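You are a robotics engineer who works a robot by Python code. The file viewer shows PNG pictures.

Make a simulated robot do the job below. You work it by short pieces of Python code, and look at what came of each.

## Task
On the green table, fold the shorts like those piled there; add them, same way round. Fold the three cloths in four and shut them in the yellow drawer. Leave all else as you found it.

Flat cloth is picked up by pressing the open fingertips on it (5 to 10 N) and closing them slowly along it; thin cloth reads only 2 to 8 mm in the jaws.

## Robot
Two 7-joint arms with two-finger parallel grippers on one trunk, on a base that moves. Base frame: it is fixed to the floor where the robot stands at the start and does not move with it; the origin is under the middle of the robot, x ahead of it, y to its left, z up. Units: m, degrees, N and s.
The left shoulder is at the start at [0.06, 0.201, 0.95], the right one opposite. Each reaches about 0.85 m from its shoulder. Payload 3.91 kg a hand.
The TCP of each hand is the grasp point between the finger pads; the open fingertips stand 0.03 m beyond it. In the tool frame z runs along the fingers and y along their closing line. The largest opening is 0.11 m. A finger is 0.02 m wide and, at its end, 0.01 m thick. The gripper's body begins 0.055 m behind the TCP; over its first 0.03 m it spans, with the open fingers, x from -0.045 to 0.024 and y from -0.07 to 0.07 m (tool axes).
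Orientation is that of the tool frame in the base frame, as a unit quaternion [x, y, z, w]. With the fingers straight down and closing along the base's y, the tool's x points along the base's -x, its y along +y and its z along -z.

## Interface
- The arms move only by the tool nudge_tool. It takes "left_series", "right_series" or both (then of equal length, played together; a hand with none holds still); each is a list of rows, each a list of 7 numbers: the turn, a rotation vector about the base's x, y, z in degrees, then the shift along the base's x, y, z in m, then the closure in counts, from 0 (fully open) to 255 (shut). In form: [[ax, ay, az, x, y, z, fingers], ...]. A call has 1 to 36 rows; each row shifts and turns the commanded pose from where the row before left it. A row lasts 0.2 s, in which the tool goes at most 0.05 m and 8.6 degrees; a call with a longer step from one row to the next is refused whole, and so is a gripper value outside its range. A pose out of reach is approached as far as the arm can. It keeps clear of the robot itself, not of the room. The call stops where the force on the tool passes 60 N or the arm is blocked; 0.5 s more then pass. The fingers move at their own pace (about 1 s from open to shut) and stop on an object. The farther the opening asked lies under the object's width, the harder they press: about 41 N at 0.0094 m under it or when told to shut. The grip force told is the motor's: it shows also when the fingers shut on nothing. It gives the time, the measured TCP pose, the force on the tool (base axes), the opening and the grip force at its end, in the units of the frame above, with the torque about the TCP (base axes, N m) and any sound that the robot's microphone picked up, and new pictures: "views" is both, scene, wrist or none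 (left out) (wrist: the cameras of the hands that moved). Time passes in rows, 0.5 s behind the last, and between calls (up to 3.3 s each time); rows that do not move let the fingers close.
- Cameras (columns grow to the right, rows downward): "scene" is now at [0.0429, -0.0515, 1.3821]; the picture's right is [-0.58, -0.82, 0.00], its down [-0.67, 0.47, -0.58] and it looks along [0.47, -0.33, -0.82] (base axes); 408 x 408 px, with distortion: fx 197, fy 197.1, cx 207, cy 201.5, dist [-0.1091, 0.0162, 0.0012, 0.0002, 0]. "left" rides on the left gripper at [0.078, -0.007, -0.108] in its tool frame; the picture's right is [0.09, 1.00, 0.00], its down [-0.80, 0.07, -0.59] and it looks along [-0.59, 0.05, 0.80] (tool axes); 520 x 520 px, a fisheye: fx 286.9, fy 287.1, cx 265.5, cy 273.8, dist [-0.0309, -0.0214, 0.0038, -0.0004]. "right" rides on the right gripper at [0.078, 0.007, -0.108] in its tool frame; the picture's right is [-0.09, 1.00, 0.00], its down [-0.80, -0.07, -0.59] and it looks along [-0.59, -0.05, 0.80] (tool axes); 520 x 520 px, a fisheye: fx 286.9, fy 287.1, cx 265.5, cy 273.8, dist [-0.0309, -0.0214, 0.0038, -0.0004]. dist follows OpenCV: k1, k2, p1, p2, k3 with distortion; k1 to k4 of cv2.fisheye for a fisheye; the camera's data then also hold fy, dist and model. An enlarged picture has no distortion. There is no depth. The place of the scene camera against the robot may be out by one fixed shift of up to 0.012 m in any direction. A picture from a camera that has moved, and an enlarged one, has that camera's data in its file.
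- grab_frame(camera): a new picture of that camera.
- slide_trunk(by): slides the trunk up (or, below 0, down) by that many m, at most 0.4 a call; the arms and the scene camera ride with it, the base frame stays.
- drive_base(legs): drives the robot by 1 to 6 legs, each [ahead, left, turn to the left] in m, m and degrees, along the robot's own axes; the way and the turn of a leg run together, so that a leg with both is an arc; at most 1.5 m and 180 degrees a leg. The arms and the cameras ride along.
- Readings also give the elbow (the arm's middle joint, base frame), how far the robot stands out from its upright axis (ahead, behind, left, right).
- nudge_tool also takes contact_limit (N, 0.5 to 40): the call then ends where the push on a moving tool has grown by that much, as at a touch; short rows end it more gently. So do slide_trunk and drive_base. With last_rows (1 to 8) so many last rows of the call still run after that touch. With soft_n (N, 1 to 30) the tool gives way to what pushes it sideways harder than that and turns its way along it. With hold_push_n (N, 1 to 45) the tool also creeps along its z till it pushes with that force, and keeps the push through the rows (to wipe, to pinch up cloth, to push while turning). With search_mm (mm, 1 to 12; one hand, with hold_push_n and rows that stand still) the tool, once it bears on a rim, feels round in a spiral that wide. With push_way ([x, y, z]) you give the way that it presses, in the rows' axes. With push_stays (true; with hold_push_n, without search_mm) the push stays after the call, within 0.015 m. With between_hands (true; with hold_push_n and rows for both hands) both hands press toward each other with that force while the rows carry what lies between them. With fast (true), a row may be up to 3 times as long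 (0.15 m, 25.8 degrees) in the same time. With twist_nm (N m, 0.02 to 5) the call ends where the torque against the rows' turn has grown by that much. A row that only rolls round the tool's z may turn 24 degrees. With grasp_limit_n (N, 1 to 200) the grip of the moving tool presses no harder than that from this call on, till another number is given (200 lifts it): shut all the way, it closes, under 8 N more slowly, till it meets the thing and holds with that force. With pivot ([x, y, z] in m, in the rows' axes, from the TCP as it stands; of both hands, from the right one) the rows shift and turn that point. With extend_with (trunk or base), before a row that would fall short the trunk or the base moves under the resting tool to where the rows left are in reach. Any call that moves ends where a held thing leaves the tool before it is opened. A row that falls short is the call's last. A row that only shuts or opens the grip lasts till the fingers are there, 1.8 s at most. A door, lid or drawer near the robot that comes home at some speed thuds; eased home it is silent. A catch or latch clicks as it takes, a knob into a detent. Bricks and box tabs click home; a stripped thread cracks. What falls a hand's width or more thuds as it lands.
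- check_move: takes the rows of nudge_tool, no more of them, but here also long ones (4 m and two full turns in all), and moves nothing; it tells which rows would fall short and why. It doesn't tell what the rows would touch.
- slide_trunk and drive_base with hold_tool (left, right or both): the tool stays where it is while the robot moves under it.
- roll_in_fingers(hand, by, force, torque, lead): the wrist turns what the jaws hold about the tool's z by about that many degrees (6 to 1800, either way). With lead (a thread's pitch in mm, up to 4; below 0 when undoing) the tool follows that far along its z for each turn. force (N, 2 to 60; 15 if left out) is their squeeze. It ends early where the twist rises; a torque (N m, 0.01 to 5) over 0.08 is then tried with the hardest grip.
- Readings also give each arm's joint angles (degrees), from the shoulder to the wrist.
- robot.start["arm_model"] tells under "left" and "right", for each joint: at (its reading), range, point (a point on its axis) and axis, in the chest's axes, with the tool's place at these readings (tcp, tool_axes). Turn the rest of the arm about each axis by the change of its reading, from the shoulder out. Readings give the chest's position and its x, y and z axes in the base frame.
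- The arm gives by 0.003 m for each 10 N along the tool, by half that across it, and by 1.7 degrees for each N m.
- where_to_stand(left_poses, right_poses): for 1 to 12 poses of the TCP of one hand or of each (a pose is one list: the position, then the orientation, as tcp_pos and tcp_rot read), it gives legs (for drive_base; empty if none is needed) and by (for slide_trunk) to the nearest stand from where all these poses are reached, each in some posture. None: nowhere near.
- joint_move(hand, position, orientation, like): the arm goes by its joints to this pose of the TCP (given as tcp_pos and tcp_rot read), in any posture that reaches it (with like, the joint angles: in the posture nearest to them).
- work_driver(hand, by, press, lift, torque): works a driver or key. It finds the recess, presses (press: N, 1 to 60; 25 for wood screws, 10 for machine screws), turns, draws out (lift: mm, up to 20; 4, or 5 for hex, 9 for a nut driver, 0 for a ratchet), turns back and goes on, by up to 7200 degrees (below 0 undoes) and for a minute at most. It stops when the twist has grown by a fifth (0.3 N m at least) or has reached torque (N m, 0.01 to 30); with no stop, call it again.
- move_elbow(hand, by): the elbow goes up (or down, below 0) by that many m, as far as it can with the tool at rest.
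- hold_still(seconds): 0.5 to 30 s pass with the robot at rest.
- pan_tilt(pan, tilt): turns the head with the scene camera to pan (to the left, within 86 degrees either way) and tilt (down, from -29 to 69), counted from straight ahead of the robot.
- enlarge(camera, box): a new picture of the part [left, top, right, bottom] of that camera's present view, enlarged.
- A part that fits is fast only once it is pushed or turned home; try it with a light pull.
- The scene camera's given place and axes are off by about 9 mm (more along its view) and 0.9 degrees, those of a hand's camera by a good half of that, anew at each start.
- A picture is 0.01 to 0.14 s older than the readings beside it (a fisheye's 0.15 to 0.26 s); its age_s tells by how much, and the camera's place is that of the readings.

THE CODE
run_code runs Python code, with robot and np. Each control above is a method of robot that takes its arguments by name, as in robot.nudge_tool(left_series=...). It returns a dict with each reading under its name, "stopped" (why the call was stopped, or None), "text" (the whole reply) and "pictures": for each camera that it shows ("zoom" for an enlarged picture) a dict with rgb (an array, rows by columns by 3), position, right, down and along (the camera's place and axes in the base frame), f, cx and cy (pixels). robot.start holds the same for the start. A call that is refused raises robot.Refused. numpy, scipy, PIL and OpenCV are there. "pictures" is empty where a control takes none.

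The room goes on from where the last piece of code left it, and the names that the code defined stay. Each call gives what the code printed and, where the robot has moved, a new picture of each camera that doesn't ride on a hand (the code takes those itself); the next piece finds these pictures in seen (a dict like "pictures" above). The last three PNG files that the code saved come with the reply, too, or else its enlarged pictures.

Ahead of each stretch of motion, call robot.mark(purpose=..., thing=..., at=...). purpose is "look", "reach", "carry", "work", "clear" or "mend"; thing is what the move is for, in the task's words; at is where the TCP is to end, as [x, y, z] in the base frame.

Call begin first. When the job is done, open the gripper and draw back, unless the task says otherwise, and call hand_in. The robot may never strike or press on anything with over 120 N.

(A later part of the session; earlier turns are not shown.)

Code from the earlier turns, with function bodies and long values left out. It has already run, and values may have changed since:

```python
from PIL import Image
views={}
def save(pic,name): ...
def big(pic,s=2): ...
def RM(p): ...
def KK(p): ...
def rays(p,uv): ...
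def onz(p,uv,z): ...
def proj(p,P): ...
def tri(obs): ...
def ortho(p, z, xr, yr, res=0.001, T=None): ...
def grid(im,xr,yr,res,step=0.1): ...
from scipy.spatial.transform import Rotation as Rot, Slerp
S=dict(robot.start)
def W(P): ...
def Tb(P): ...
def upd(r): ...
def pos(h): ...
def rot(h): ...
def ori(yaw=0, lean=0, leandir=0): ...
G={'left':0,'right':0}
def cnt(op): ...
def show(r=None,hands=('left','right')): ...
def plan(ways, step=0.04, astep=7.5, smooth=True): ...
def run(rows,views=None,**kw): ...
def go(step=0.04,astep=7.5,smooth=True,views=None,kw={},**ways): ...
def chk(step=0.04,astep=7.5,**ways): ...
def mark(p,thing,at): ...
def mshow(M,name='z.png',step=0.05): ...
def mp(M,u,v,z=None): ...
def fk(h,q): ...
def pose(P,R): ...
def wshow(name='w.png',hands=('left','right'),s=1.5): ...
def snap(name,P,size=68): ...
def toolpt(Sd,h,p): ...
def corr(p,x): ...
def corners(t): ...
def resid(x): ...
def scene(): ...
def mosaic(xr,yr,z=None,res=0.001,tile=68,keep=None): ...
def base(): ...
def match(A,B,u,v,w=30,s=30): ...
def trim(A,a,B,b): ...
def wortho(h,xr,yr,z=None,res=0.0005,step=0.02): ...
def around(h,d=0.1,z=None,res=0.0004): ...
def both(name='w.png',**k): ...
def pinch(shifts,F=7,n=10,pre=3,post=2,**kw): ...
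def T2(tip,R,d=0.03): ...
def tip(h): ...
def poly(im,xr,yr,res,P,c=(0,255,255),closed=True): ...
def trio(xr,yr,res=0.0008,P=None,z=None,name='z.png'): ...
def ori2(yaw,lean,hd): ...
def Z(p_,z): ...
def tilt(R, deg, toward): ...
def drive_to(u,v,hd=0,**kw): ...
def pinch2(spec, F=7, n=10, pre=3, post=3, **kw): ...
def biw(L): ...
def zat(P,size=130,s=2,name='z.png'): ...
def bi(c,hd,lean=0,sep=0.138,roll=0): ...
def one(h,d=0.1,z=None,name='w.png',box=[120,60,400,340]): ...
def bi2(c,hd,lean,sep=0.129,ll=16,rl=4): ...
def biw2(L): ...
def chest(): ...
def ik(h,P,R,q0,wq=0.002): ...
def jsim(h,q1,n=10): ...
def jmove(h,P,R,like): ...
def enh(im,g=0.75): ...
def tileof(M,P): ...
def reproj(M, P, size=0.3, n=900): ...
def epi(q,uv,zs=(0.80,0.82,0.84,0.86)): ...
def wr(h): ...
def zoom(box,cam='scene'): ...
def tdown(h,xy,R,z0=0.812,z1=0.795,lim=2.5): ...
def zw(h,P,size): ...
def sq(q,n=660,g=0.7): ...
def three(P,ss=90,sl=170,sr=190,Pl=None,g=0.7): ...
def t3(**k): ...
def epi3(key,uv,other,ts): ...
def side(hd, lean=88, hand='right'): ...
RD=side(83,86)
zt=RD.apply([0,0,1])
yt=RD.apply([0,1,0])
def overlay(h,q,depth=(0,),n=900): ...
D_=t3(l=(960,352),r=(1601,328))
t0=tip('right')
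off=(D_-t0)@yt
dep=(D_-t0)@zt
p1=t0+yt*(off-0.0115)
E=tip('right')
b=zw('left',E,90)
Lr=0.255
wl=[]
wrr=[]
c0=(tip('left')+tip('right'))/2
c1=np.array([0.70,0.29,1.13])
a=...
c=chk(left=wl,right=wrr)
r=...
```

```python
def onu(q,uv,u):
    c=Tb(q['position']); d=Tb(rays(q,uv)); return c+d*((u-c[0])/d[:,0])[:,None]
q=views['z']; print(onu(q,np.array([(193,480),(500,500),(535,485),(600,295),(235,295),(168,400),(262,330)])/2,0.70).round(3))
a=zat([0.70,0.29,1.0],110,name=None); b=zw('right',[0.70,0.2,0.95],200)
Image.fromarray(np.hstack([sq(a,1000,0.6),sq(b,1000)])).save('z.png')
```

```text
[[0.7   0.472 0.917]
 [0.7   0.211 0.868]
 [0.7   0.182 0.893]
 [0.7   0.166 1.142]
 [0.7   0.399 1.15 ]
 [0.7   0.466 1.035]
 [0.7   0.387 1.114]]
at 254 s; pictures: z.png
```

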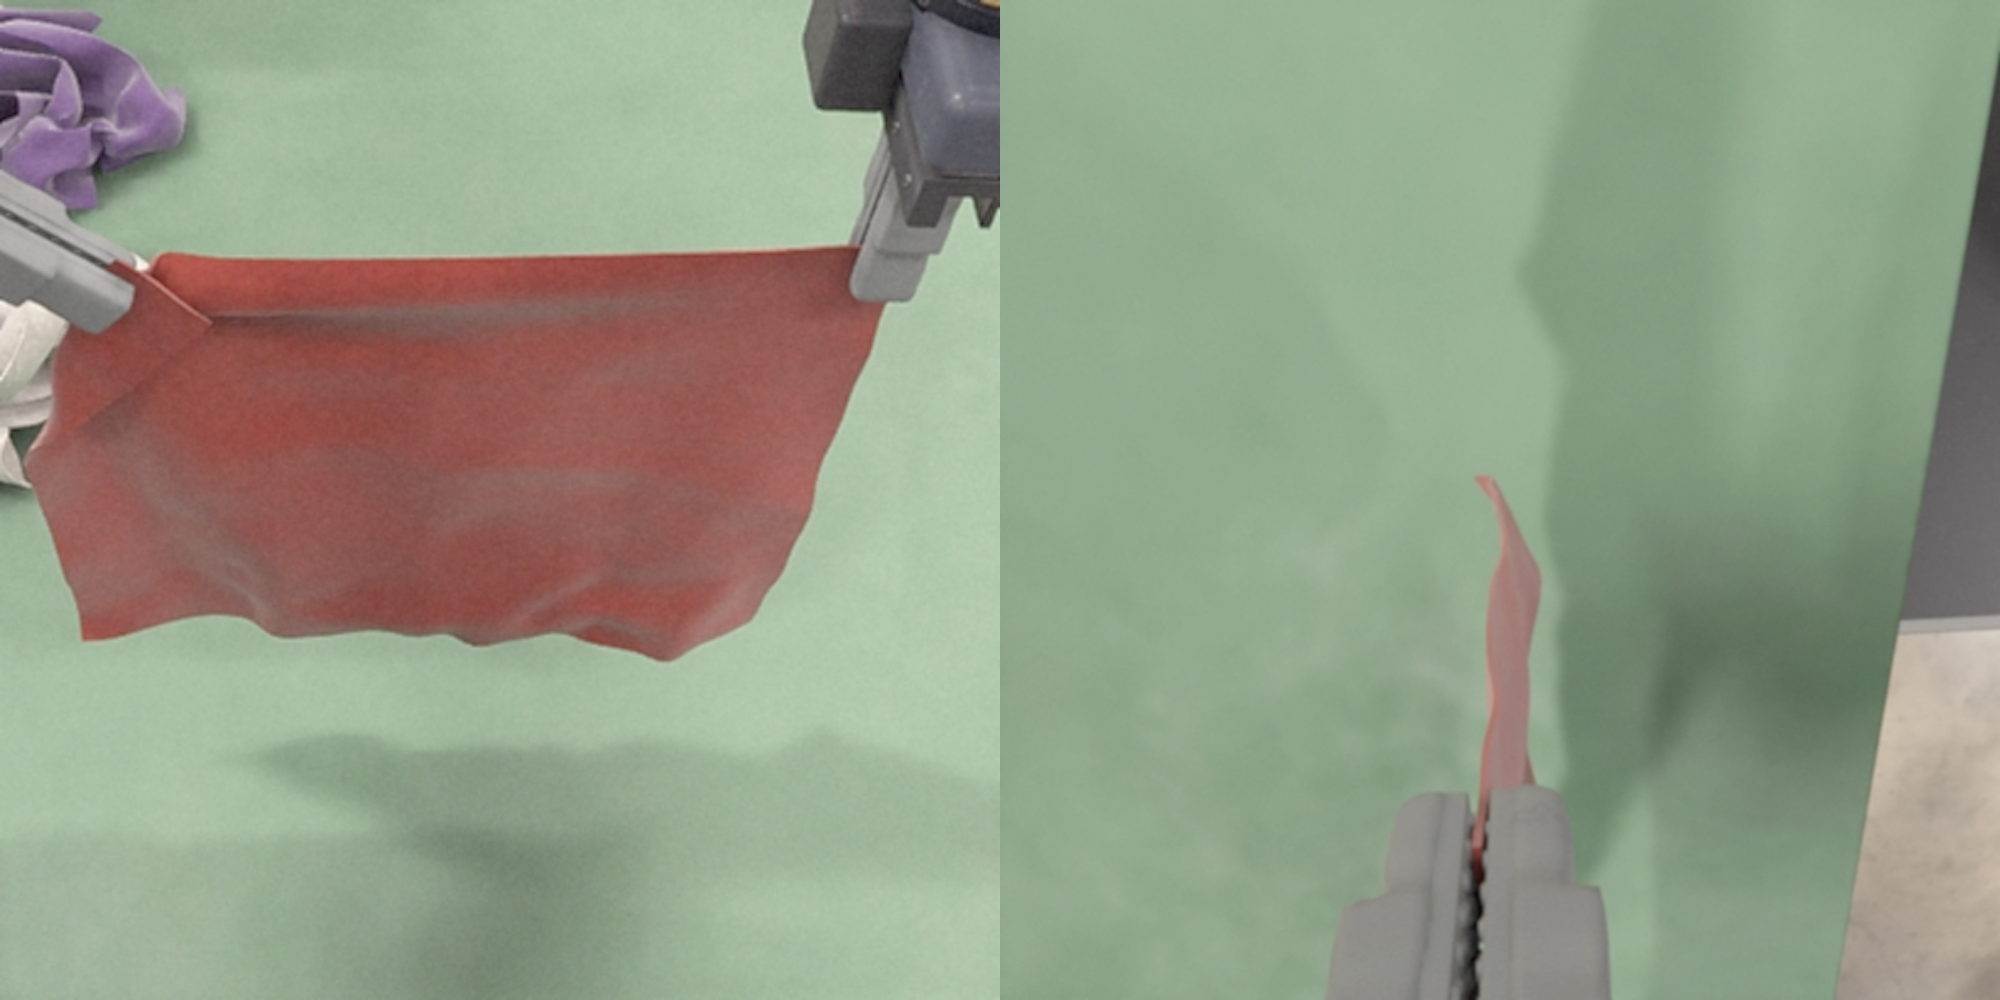

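```python
def pair(u,z,vl,vr,rl=0,rr=None,RL0=None,RR0=None,du=0):
    rr=rl if rr is None else rr
    return (T2([u+du,vl,z],tilt(RL0,rl,0)),T2([u-du,vr,z],tilt(RR0,rr,0)))
def pairs(L,**k):
    a=[pair(*x,**k) for x in L]; return dict(left=[x[0] for x in a],right=[x[1] for x in a])
RL0=ori(90,45,-90); RR0=side(90,5); vl,vr=0.365,0.112
w=pairs([(0.80,1.09,vl,vr),(0.80,1.06,vl,vr),(0.77,1.03,vl,vr),(0.70,0.98,vl,vr),(0.625,0.925,vl,vr),(0.58,0.90,vl,vr)],RL0=RL0,RR0=RR0)
c=chk(step=0.025,**w); print(c)
if c.startswith('every'):
    mark('work','red cloth',w['right'][-1][0])
    r=go(step=[0.035,0.02,0.02,0.02,0.02,0.02],**w); show(r)
    trio((0.5,0.9),(0.02,0.52),0.0008,None,0.802)
```

```text
every row is in reach
left pos [0.5806 0.3865 0.921 ] z [ 0.   -0.71 -0.71] y [-1.  0. -0.] F [ 0.  -1.  -0.1] open 0.0024 grip 31.0 q [2.1, 41.6, -14.1, 133.7, 74.7, 35.2, 5.3]
right pos [0.5804 0.1081 0.9291] z [ 0.    0.08 -1.  ] y [-1.  0. -0.] F [-1.   1.1 -0.3] open 0.0019 grip 40.8 q [-3.4, 29.8, -3.2, 134.1, -41.3, 21.2, -51.6]
t 258.5 base [0.272 0.299] -15.0 chest z 1.1387 out [0.37, 0.29, 0.36, 0.36]
NOTE: ["left joints allow a turn about the tool's z of: [310.0, -170.0]", "right joints allow a turn about the tool's z of: [330.0, -140.0]"]
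at 259 s; pictures: scene, z.png
```

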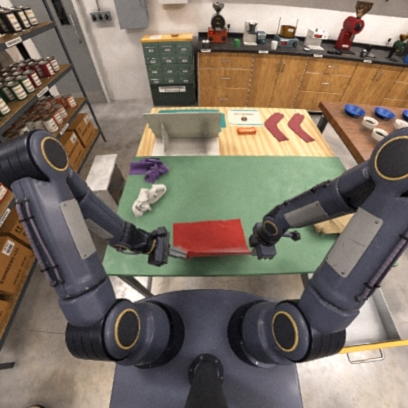

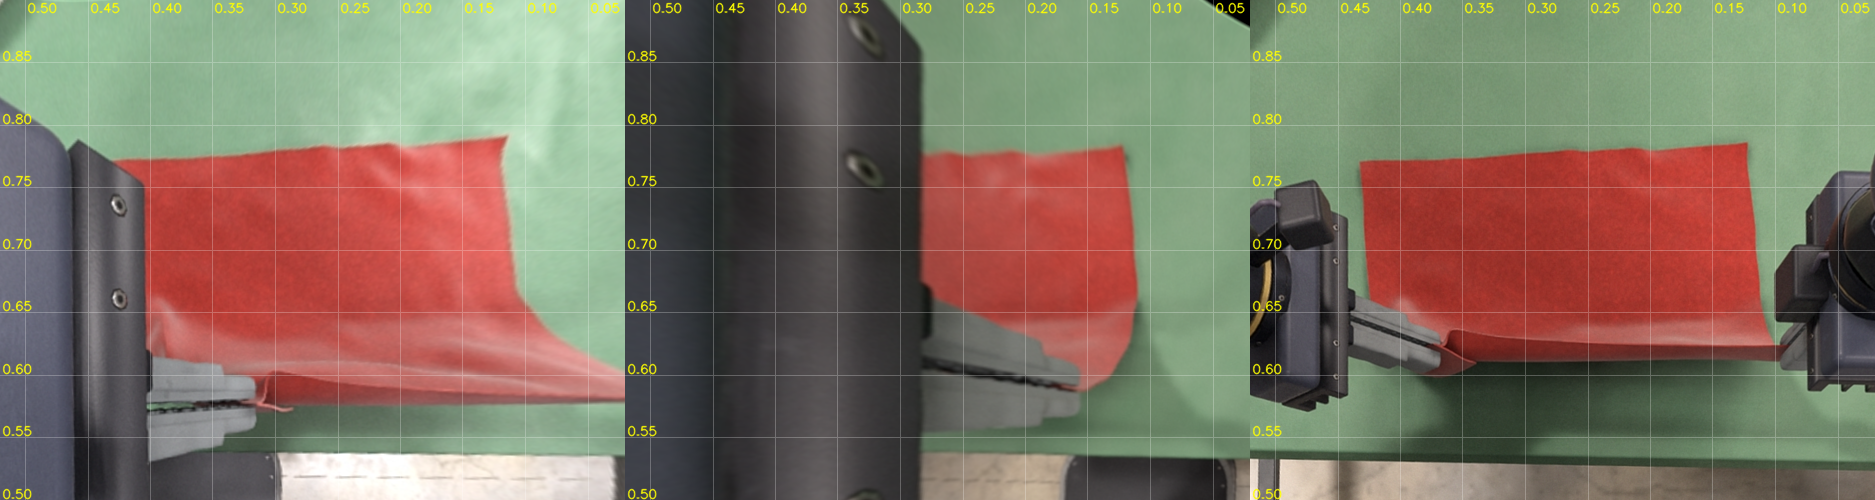

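```python
RZ=Rot.from_euler('z',2.8,degrees=True); RL1=RZ*ori(90,42,-90); RR1=RZ*side(90,5)
L=[(0.62,0.908,0.372,0.119,0,0),(0.68,0.897,0.379,0.126,-8,-12),(0.728,0.86,0.385,0.132,-15,-24),(0.759,0.822,0.388,0.135,-18,-30)]
w=pairs(L,RL0=RL1,RR0=RR1,du=-0.0065)
c=chk(step=0.018,**w); print(c)
if c.startswith('every'):
    mark('work','red cloth',w['right'][-1][0])
    r=go(step=0.018,**w); show(r)
    trio((0.5,0.9),(0.02,0.52),0.0008,None,0.804); wshow()
```

```text
every row is in reach
left pos [0.7585 0.4071 0.8438] z [-0.19 -0.67 -0.72] y [-0.95 -0.05  0.31] F [-0.2 -0.8  0.3] open 0.0024 grip 30.9 q [-2.3, 67.3, -23.9, 83.3, 50.5, 60.9, 55.7]
right pos [0.7801 0.1327 0.8476] z [-0.5   0.09 -0.86] y [-0.87 -0.05  0.5 ] F [ 0.1  1.7 -1.6] open 0.0019 grip 41.2 q [4.3, 74.5, 7.9, 58.0, -20.8, 80.0, -78.4]
t 261.8 base [0.272 0.299] -15.0 chest z 1.139 out [0.68, 0.29, 0.33, 0.33]
NOTE: ["left joints allow a turn about the tool's z of: [300.0, -120.0]", "right joints allow a turn about the tool's z of: [280.0, -110.0]"]
at 262 s; pictures: scene, z.png, w.png
```

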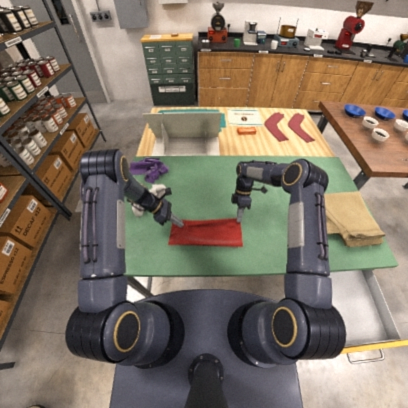

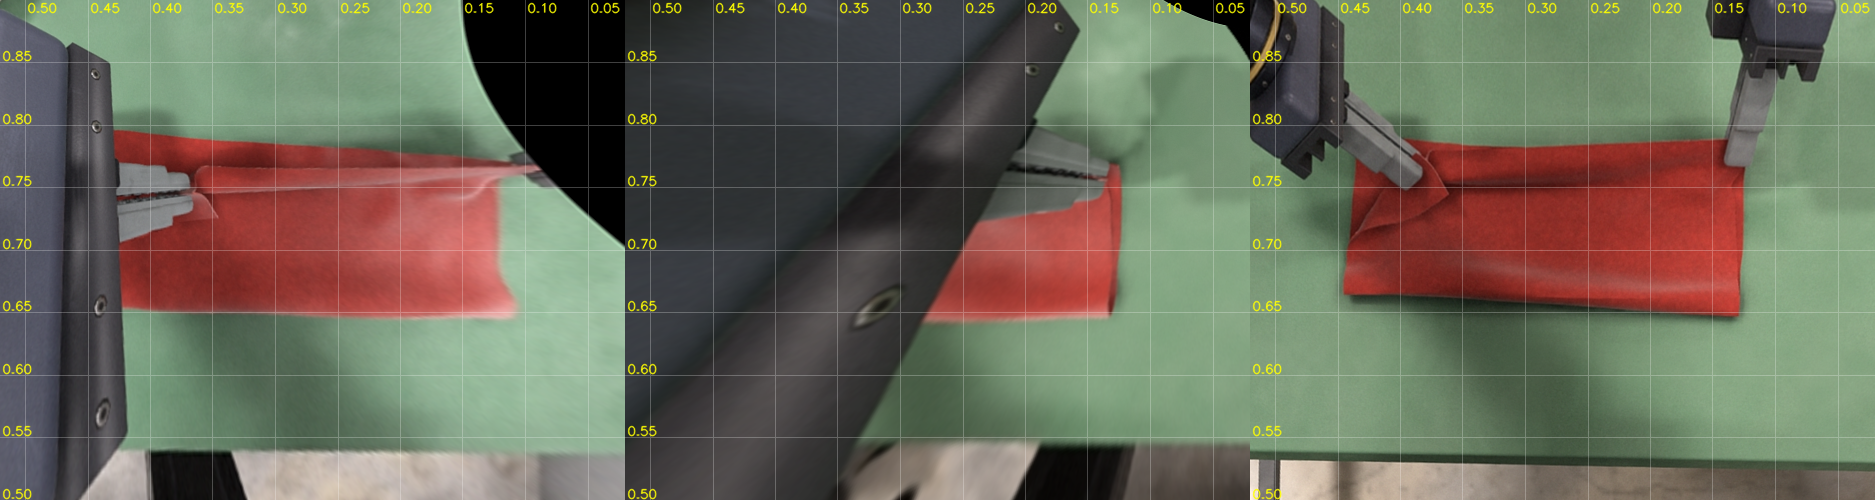

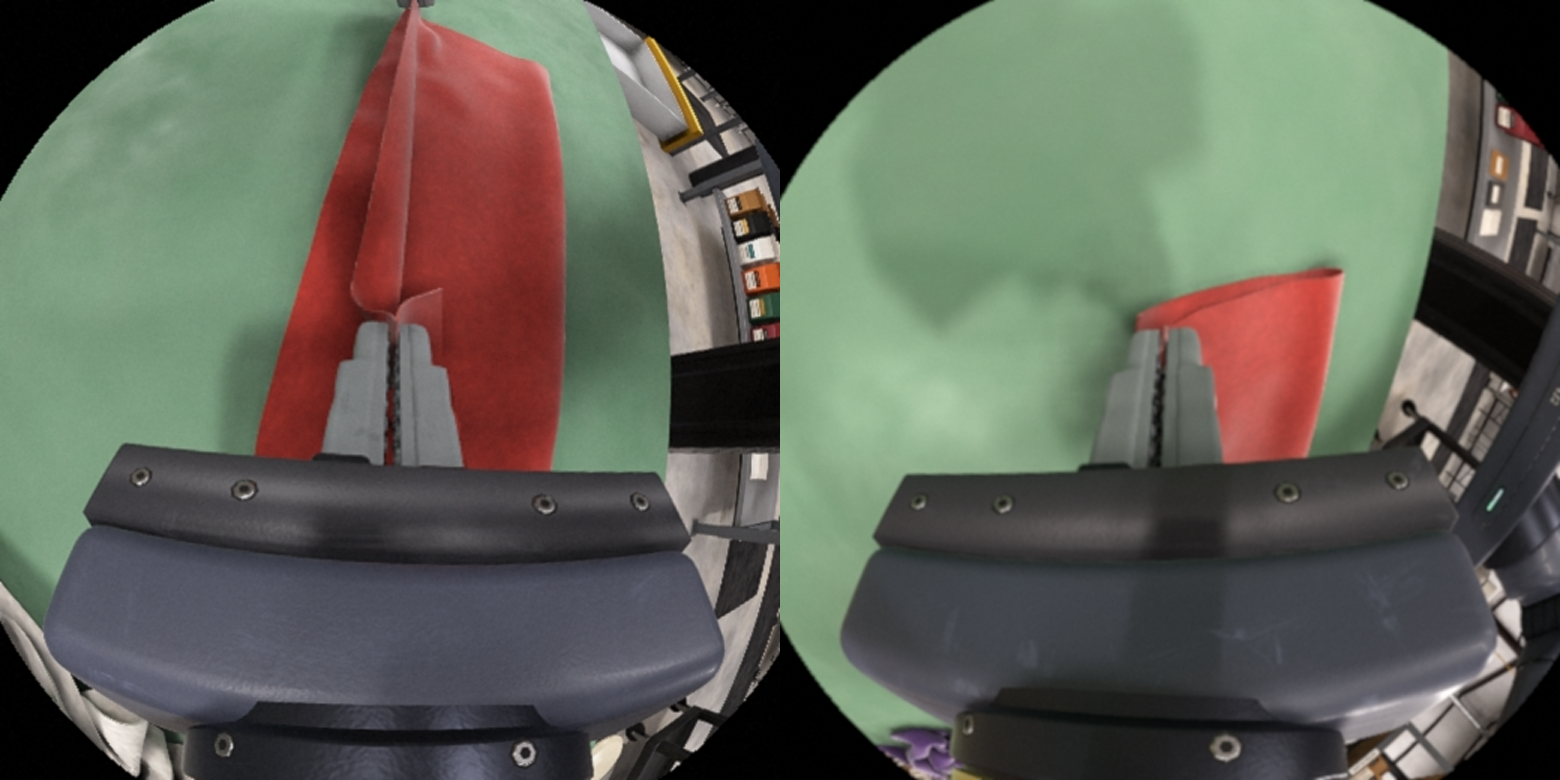

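```python
Rl=rot('left'); Rr=rot('right')
mark('work','red cloth',T2([0.765,0.391,0.815],Rl)[0])
r=go(left=[T2([0.764,0.391,0.816],Rl)],right=[T2([0.752,0.135,0.813],Rr)],step=0.008)
RS=ori(60,15,-120)
pl=pos('left')
wl=[(pl,None,225),(pl+[0.004,0.002,0.002],None,cnt(0.022)),(pl+[0.008,0.008,0.03],None,None),T2([0.755,0.385,0.86],ori(75,25,-100))]
mark('clear','red cloth',wl[-1][0])
r=go(left=wl,step=0.02,smooth=False); show(r)
M=mosaic((0.6,0.85),(0.08,0.5),0.804,0.0004,keep='last'); mshow(M); one('left',d=0.08,z=0.804)
```

```text
left pos [0.7574 0.3984 0.8871] z [-0.07 -0.41 -0.91] y [-0.97  0.25 -0.04] F [0.  0.3 0.2] open 0.0224 grip 0.0 q [-17.0, 57.0, -28.1, 94.9, 42.2, 43.4, 43.0]
right pos [0.767  0.1317 0.8388] z [-0.5   0.09 -0.86] y [-0.87 -0.05  0.5 ] F [ 0.2  1.2 -1.7] open 0.0019 grip 41.4 q [4.9, 73.8, 7.6, 61.9, -21.1, 76.9, -77.8]
t 265.1 base [0.272 0.299] -15.0 chest z 1.139 out [0.66, 0.29, 0.29, 0.33]
NOTE: ["left joints allow a turn about the tool's z of: [290.0, -140.0]"]
at 265 s; pictures: scene, z.png, w.png
```

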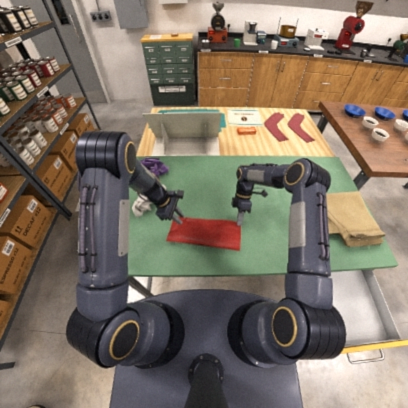

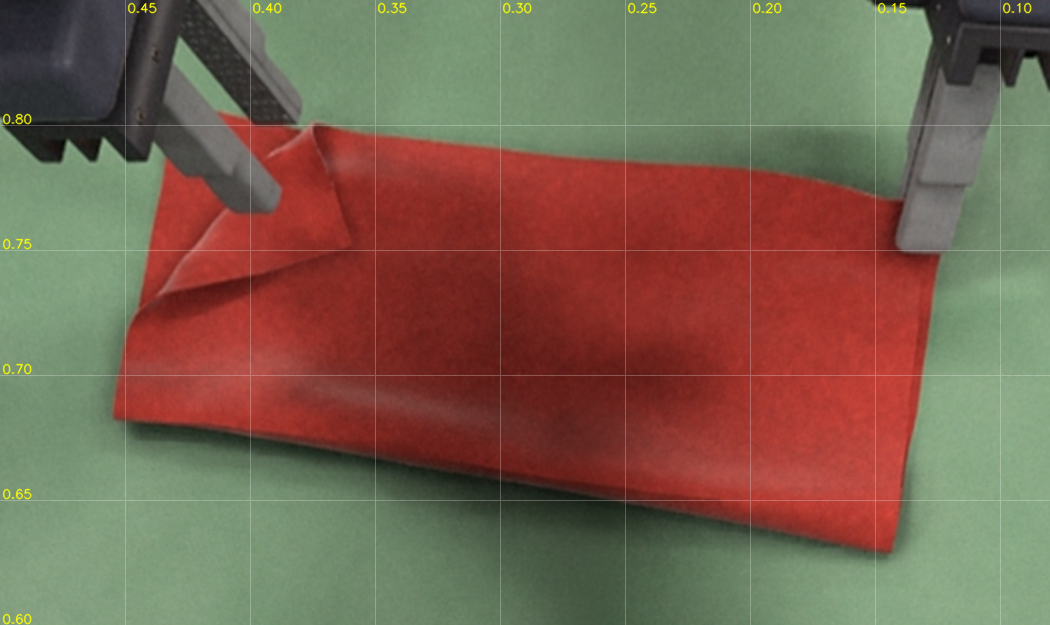

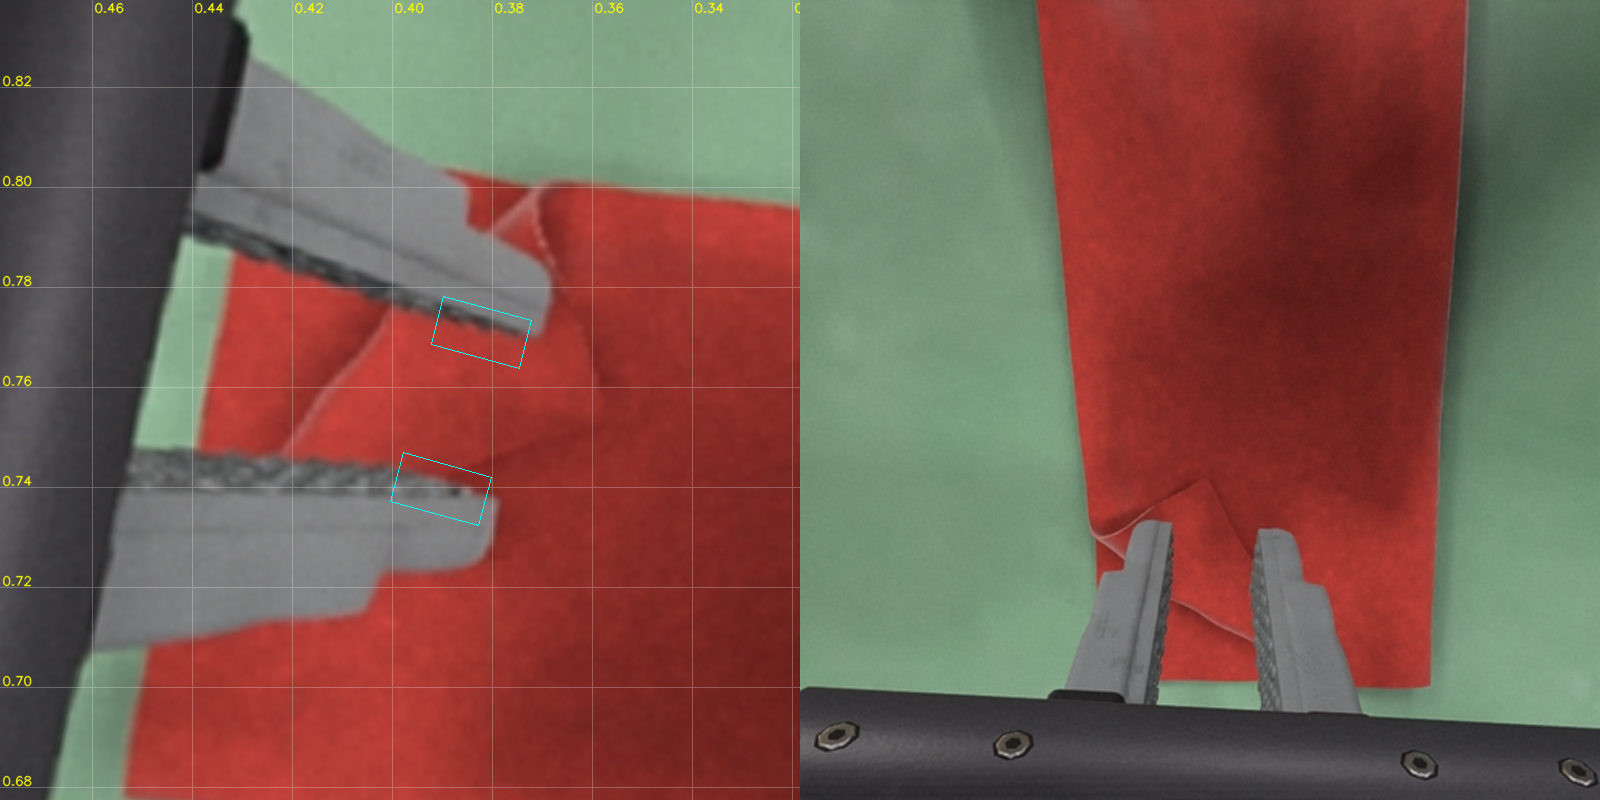

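```python
RS=ori(80,6,-100)
wl=[T2([0.765,0.335,0.835],RS)+(cnt(0.012),),T2([0.765,0.335,0.812],RS),T2([0.765,0.339,0.8052],RS),T2([0.778,0.41,0.8052],RS),T2([0.79,0.455,0.8052],RS),T2([0.785,0.46,0.84],RS)]
mark('mend','red cloth',wl[-2][0])
r=go(left=wl,step=[0.03,0.015,0.005,0.011,0.011,0.025],smooth=False); show(r)
M=mosaic((0.6,0.85),(0.08,0.5),0.804,0.0004,keep='last'); mshow(M); one('left',d=0.08,z=0.804)
```

```text
left pos [0.7854 0.4626 0.87  ] z [-0.02 -0.11 -0.99] y [-0.98  0.17 -0.  ] F [ 0.   0.  -0.1] open 0.0124 grip 0.1 q [-24.0, 63.0, -40.8, 91.0, 35.4, 39.8, 55.0]
right pos [0.767  0.1316 0.8388] z [-0.5   0.09 -0.86] y [-0.87 -0.05  0.5 ] F [ 0.4  0.9 -1.5] open 0.0019 grip 41.4 q [4.9, 73.7, 7.6, 61.9, -21.1, 76.9, -77.7]
t 269.7 base [0.272 0.299] -15.0 chest z 1.1387 out [0.66, 0.29, 0.29, 0.33]
NOTE: ["left joints allow a turn about the tool's z of: [290.0, -130.0]"]
at 270 s; pictures: scene, z.png, w.png
```

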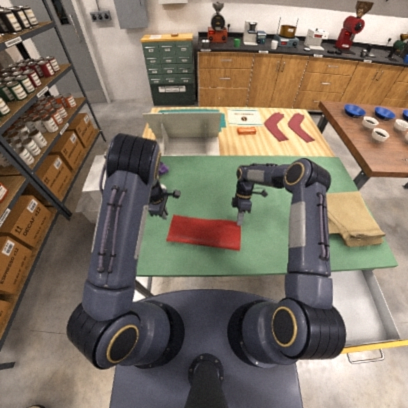

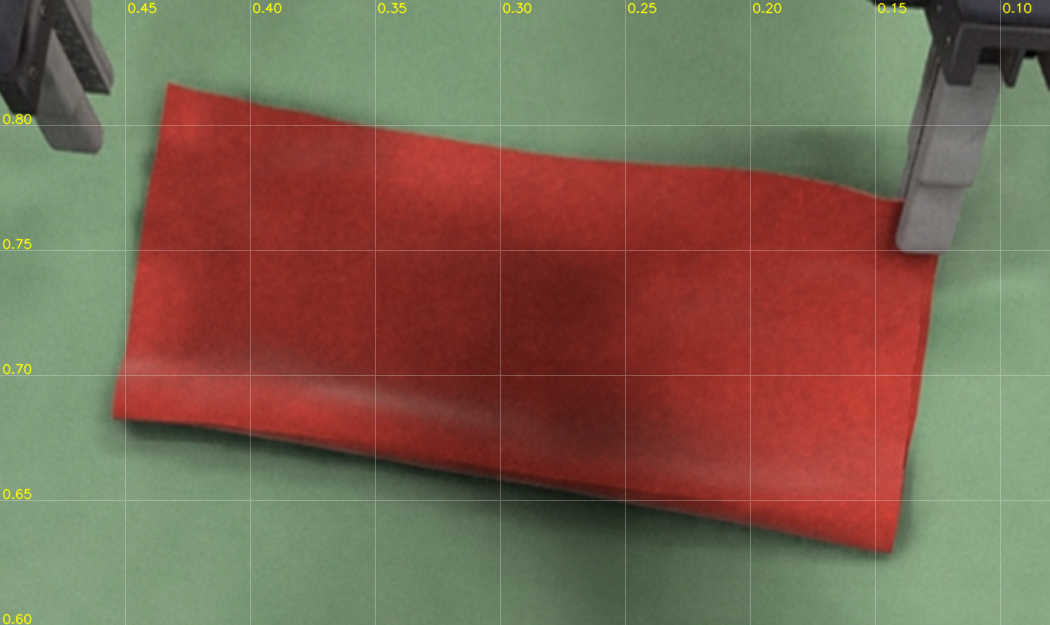

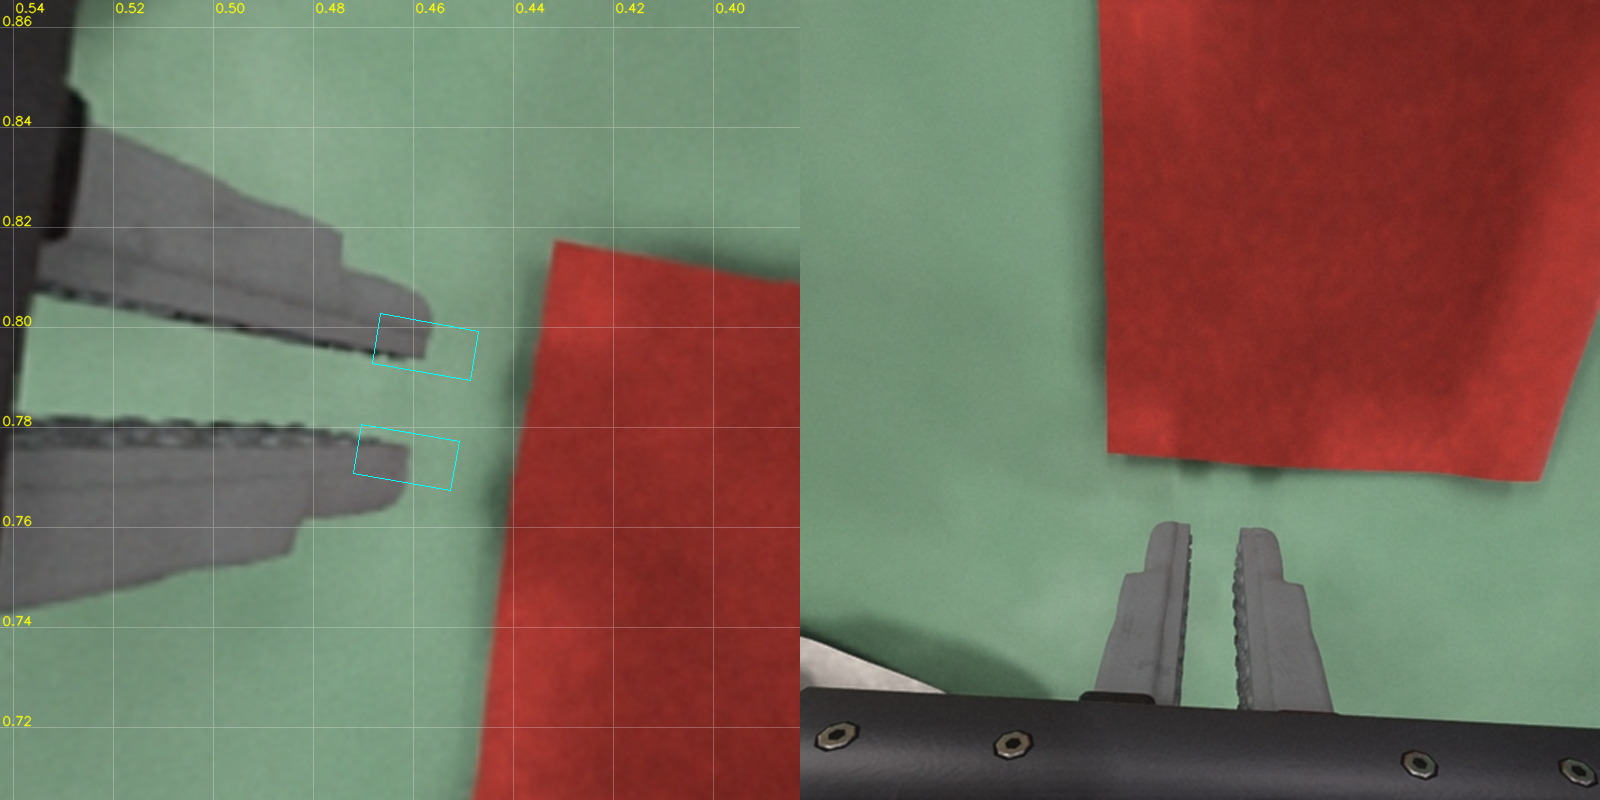

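```python
Rr=rot('right'); t0=tip('right')
wrr=[T2(t0,Rr)+(230,),T2(t0+[0.003,0,-0.001],Rr)+(cnt(0.016),),T2(t0+[0.035,-0.004,0.0],tilt(Rr,8,0)),T2(t0+[0.04,-0.004,0.04],tilt(Rr,14,0))]
mark('clear','red cloth',wrr[-1][0])
r=go(right=wrr,step=[0.02,0.02,0.012,0.03],smooth=False)
M=mosaic((0.6,0.85),(0.08,0.5),0.804,0.0004,keep='last'); mshow(M)
```

```text
at 272 s; pictures: scene, z.png
```

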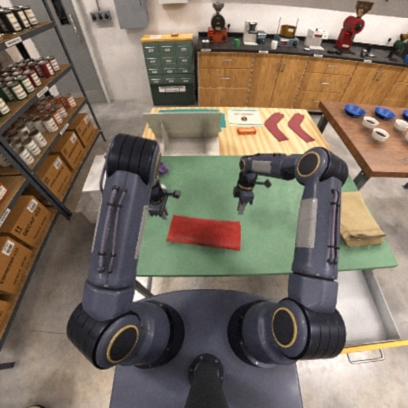

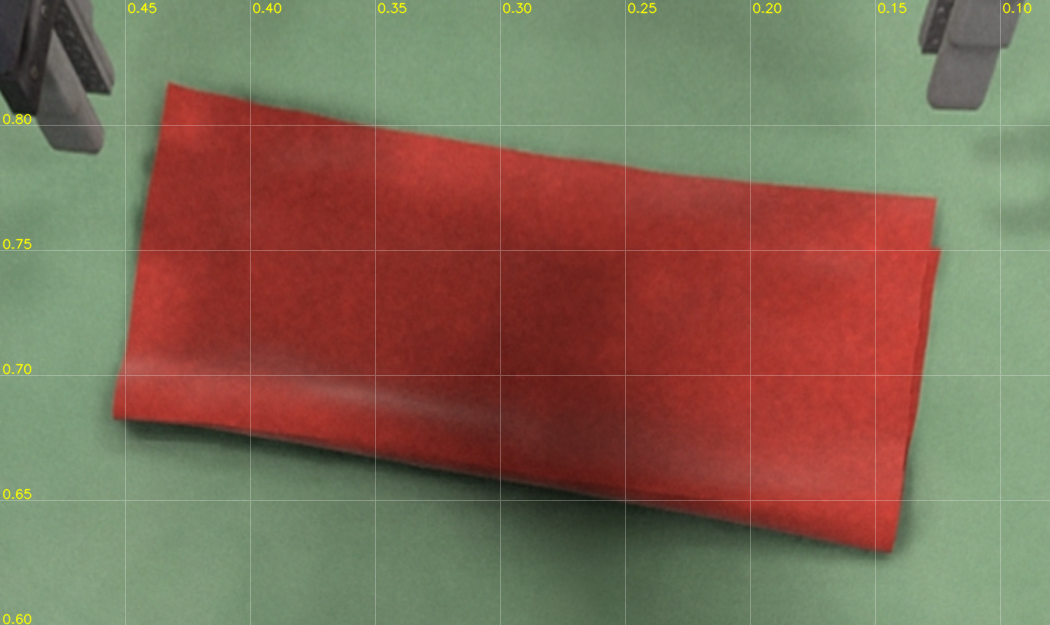

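```python
C=np.array([0.722,0.289]); RM_=ori(-9.4)
wrr=[T2([0.76,0.21,0.875],ori(40))+(cnt(0.03),),T2([C[0],C[1],0.835],RM_)+(cnt(0.04),)]
wl=[([0.76,0.53,0.95],ori(70),None),([0.72,0.62,1.0],ori(40),None)]
mark('reach','red cloth',wrr[-1][0])
r=go(left=wl,right=wrr,step=0.035,astep=8); show(r)
r=tdown('right',C,RM_,z0=0.814); print(tip('right'),r['stopped'])
mark('work','red cloth',pos('right'))
r=pinch2({'right':([0,0,0],[0,0,0])},F=7,n=8,pre=3,push_way=[0,0,-1]); show(r,('right',))
mark('work','red cloth',pos('right')+[0,0,0.06])
r=go(right=[(pos('right')+[0,0,0.06],)],step=0.02); show(r,('right',))
zat([0.72,0.29,0.83],100); wshow(hands=('right',))
```

```text
left pos [0.7199 0.62   1.    ] z [ 0. -0. -1.] y [-0.64  0.77 -0.  ] F [0.1 0.  0. ] open 0.0124 grip 0.0 q [-20.8, 34.7, -49.2, 102.3, 10.0, 46.1, 13.8]
right pos [0.722  0.2891 0.8653] z [ 0.   -0.01 -1.  ] y [ 0.16  0.99 -0.01] F [-0.4  0.1  0.3] open 0.04 grip 0.1 q [-38.3, 65.6, -20.3, 93.2, 0.8, 32.2, 34.8]
t 275.9 base [0.272 0.299] -15.0 chest z 1.1384 out [0.51, 0.29, 0.39, 0.3]
NOTE: ["left joints allow a turn about the tool's z of: [220.0, -190.0]", "right joints allow a turn about the tool's z of: [180.0, -250.0]"]
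[0.72241903 0.28877092 0.80360012] stopped in row 8 (right hand): the force on the tool changed by as much as was asked; the commanded pose now lies on the row's line, as far along as the tool got
right pos [0.7223 0.2896 0.8333] z [ 0.  0. -1.] y [0.17 0.99 0.  ] F [-1.6 -0.3  7.2] open 0.0024 grip 41.1 q [-36.3, 69.9, -19.4, 91.8, 1.4, 28.7, 34.6]
t 281.9 base [0.272 0.299] -15.0 chest z 1.1384 out [0.51, 0.29, 0.39, 0.3]
NOTE: ["right joints allow a turn about the tool's z of: [180.0, -250.0]"]
right pos [0.7212 0.2887 0.8913] z [-0.    0.01 -1.  ] y [0.17 0.99 0.01] F [-0.8  0.3 -0.1] open 0.0022 grip 40.7 q [-39.1, 61.8, -20.4, 94.3, 0.9, 34.8, 34.9]
t 282.9 base [0.272 0.299] -15.0 chest z 1.1383 out [0.51, 0.29, 0.39, 0.3]
NOTE: ["right joints allow a turn about the tool's z of: [180.0, -250.0]"]
at 283 s; pictures: scene, z.png, w.png
```

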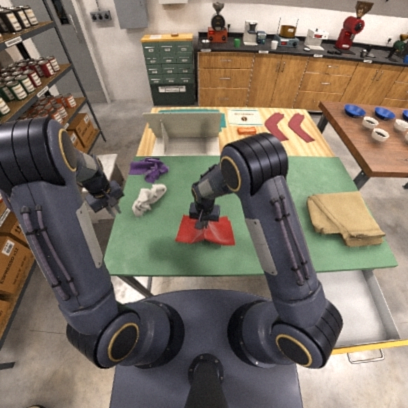

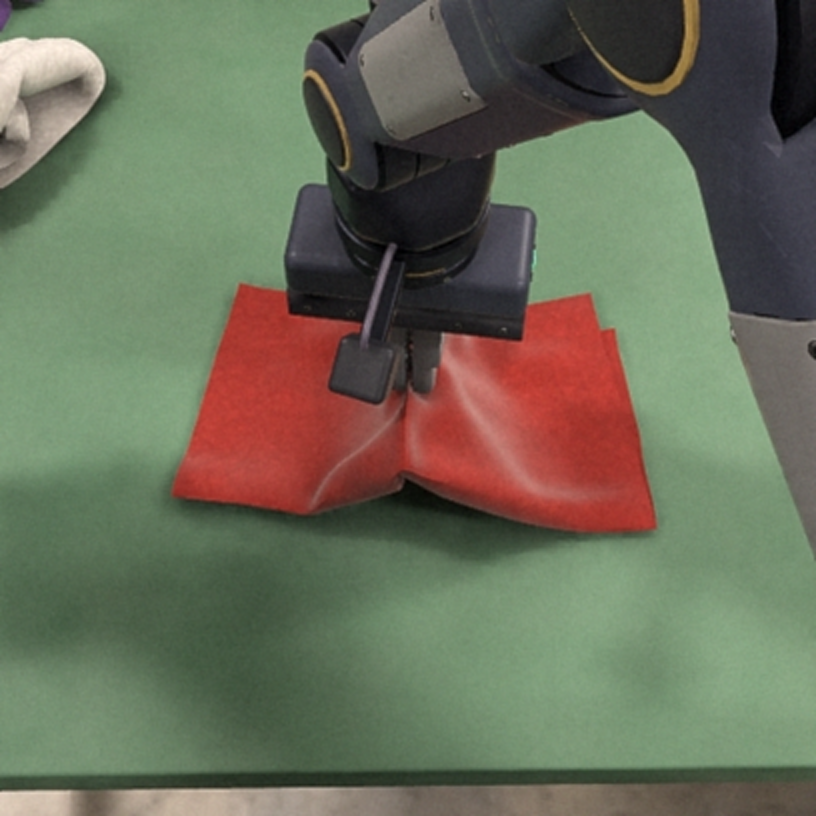

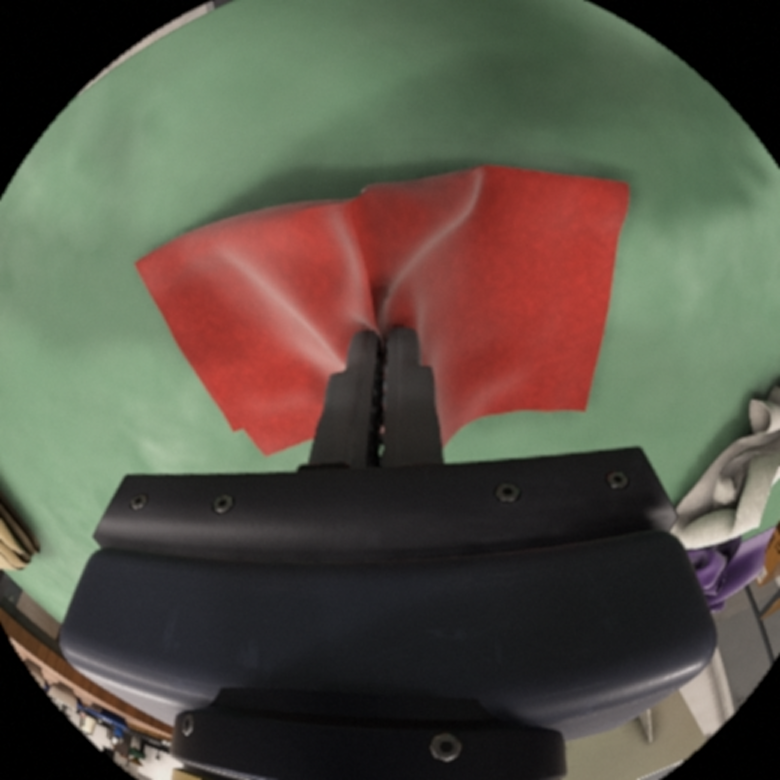

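```python
mark('mend','red cloth',[C[0],C[1],0.835])
r=go(right=[T2([C[0],C[1],0.812],RM_),T2([C[0],C[1],0.8045],RM_)],step=[0.012,0.005],smooth=False)
rows={'right':[[0,0,0,0,0,0,255.]]*1+[[0,0,0,0,0,0,float(round(255-i*(255-cnt(0.04))/6))] for i in range(1,7)]+[[0,0,0,0,0,0,round(cnt(0.04))]]}
r=run(rows,hold_push_n=2,push_way=[0,0,-1])
RE=ori(-9.4)
r=go(right=[(pos('right')+[0,0,0.03],),T2([0.70,0.19,0.875],RE)],step=[0.02,0.035]); show(r,('right',))
one('right',d=0.16,z=0.804); zat([0.72,0.29,0.81],100)
```

```text
right pos [0.6993 0.1901 0.905 ] z [ 0.  0. -1.] y [0.16 0.99 0.  ] F [-0.1  0.1  0.1] open 0.0402 grip 0.1 q [-31.5, 51.6, -23.0, 107.1, -3.1, 29.1, 26.3]
t 288.5 base [0.272 0.299] -15.0 chest z 1.1384 out [0.5, 0.29, 0.39, 0.3]
NOTE: ["right joints allow a turn about the tool's z of: [200.0, -250.0]"]
at 288 s; pictures: scene, w.png, z.png
```

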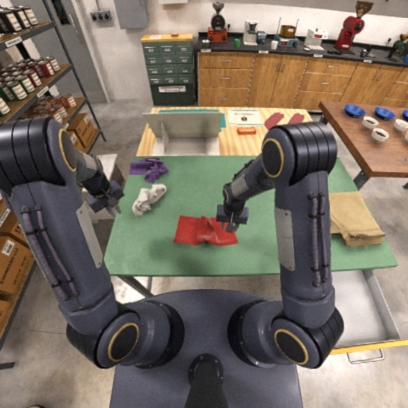

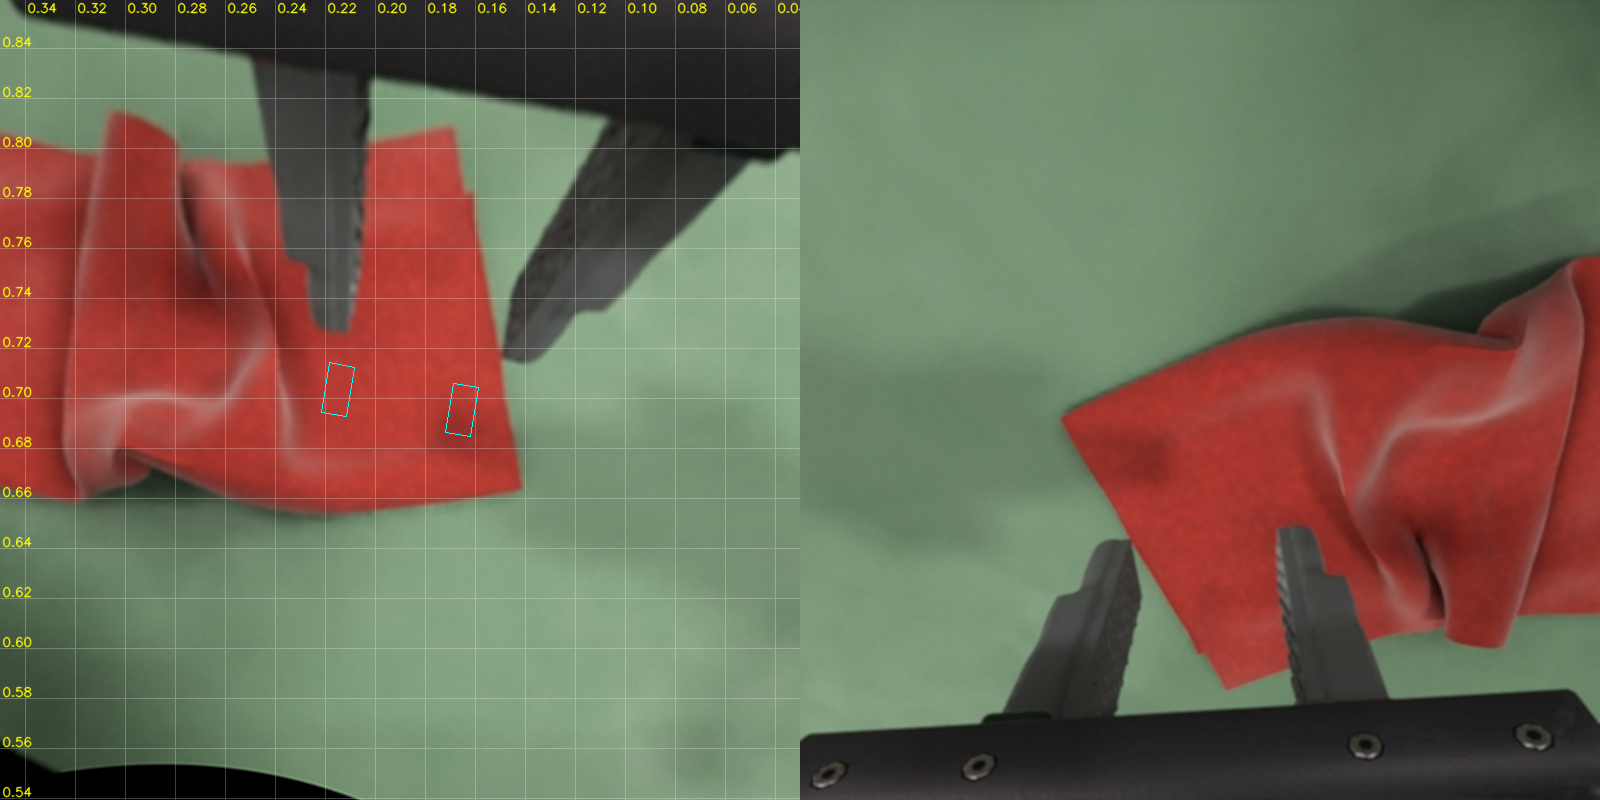

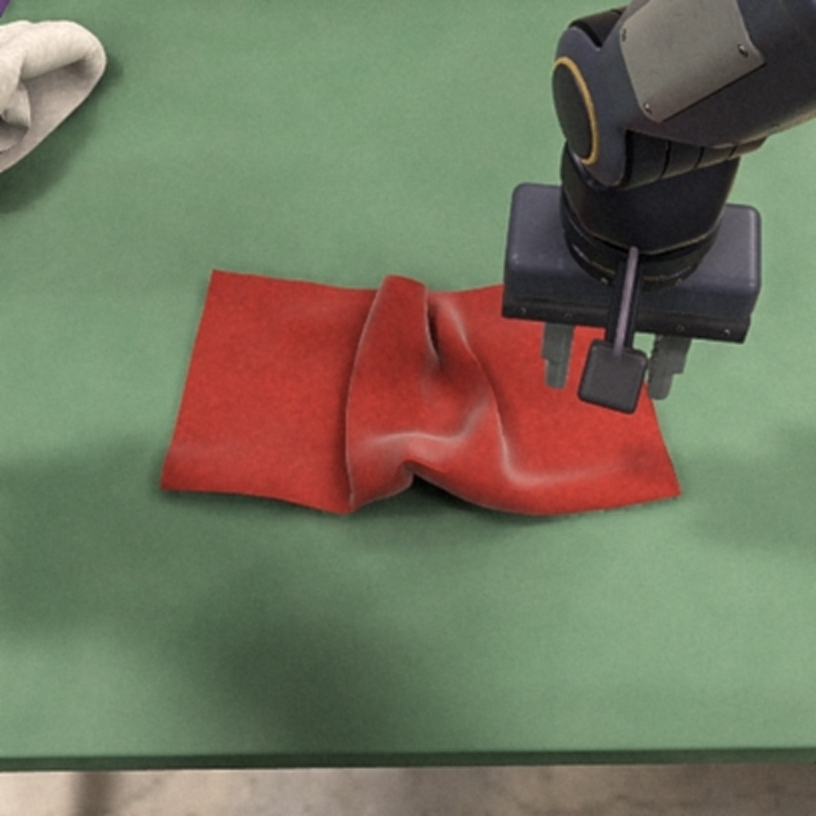

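```python
def edgepose(E,hd,op,gap,th,sgn=1):
    # E: point on the edge, hd: heading into the cloth; outer finger 'gap' outside the edge
    n=np.array([np.cos(np.radians(hd)),np.sin(np.radians(hd))]); c=np.array(E)+n*(op/2-gap)
    return c,tilt(ori(hd-90*sgn),th,hd)
def torque(h): return rot(h).inv().apply(Tb(S[h+'_wrist_torque'])).round(3)
c,RE=edgepose((0.733,0.153),99.5,0.035,0.002,3.3)
mark('reach','red cloth',[c[0],c[1],0.832])
r=go(right=[T2([c[0],c[1],0.825],RE)+(cnt(0.035),)],step=0.025); t00=torque('right'); print(t00,Tb(S['right_ft_force']))
one('right',d=0.05,z=0.803)
r=tdown('right',c,RE,z0=0.812); print(tip('right'),r['stopped'])
r=run({'right':[[0,0,0,0,0,0,G['right']]]*4},hold_push_n=10,push_way=[0,0,-1],push_stays=True); show(r,('right',)); print(torque('right')-t00,tip('right'))
```

```text
[ 0.013 -0.091 -0.005] [-0.72734802  0.03106223  0.2       ]
[0.73010595 0.16809891 0.80254398] stopped in row 6 (right hand): the force on the tool changed by as much as was asked; the commanded pose now lies on the row's line, as far along as the tool got
right pos [0.7308 0.1668 0.8321] z [-0.01  0.05 -1.  ] y [-0.17  0.98  0.05] F [-2.2 -0.9 10. ] open 0.0351 grip 0.1 q [-16.2, 61.1, -15.0, 98.6, -9.8, 24.4, 6.5]
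t 292.5 base [0.272 0.299] -15.0 chest z 1.1384 out [0.52, 0.29, 0.39, 0.29]
NOTE: ["right joints allow a turn about the tool's z of: [220.0, -220.0]"]
[0.193 0.026 0.022] [0.73059346 0.16817532 0.80213199]
at 293 s; pictures: scene, w.png
```

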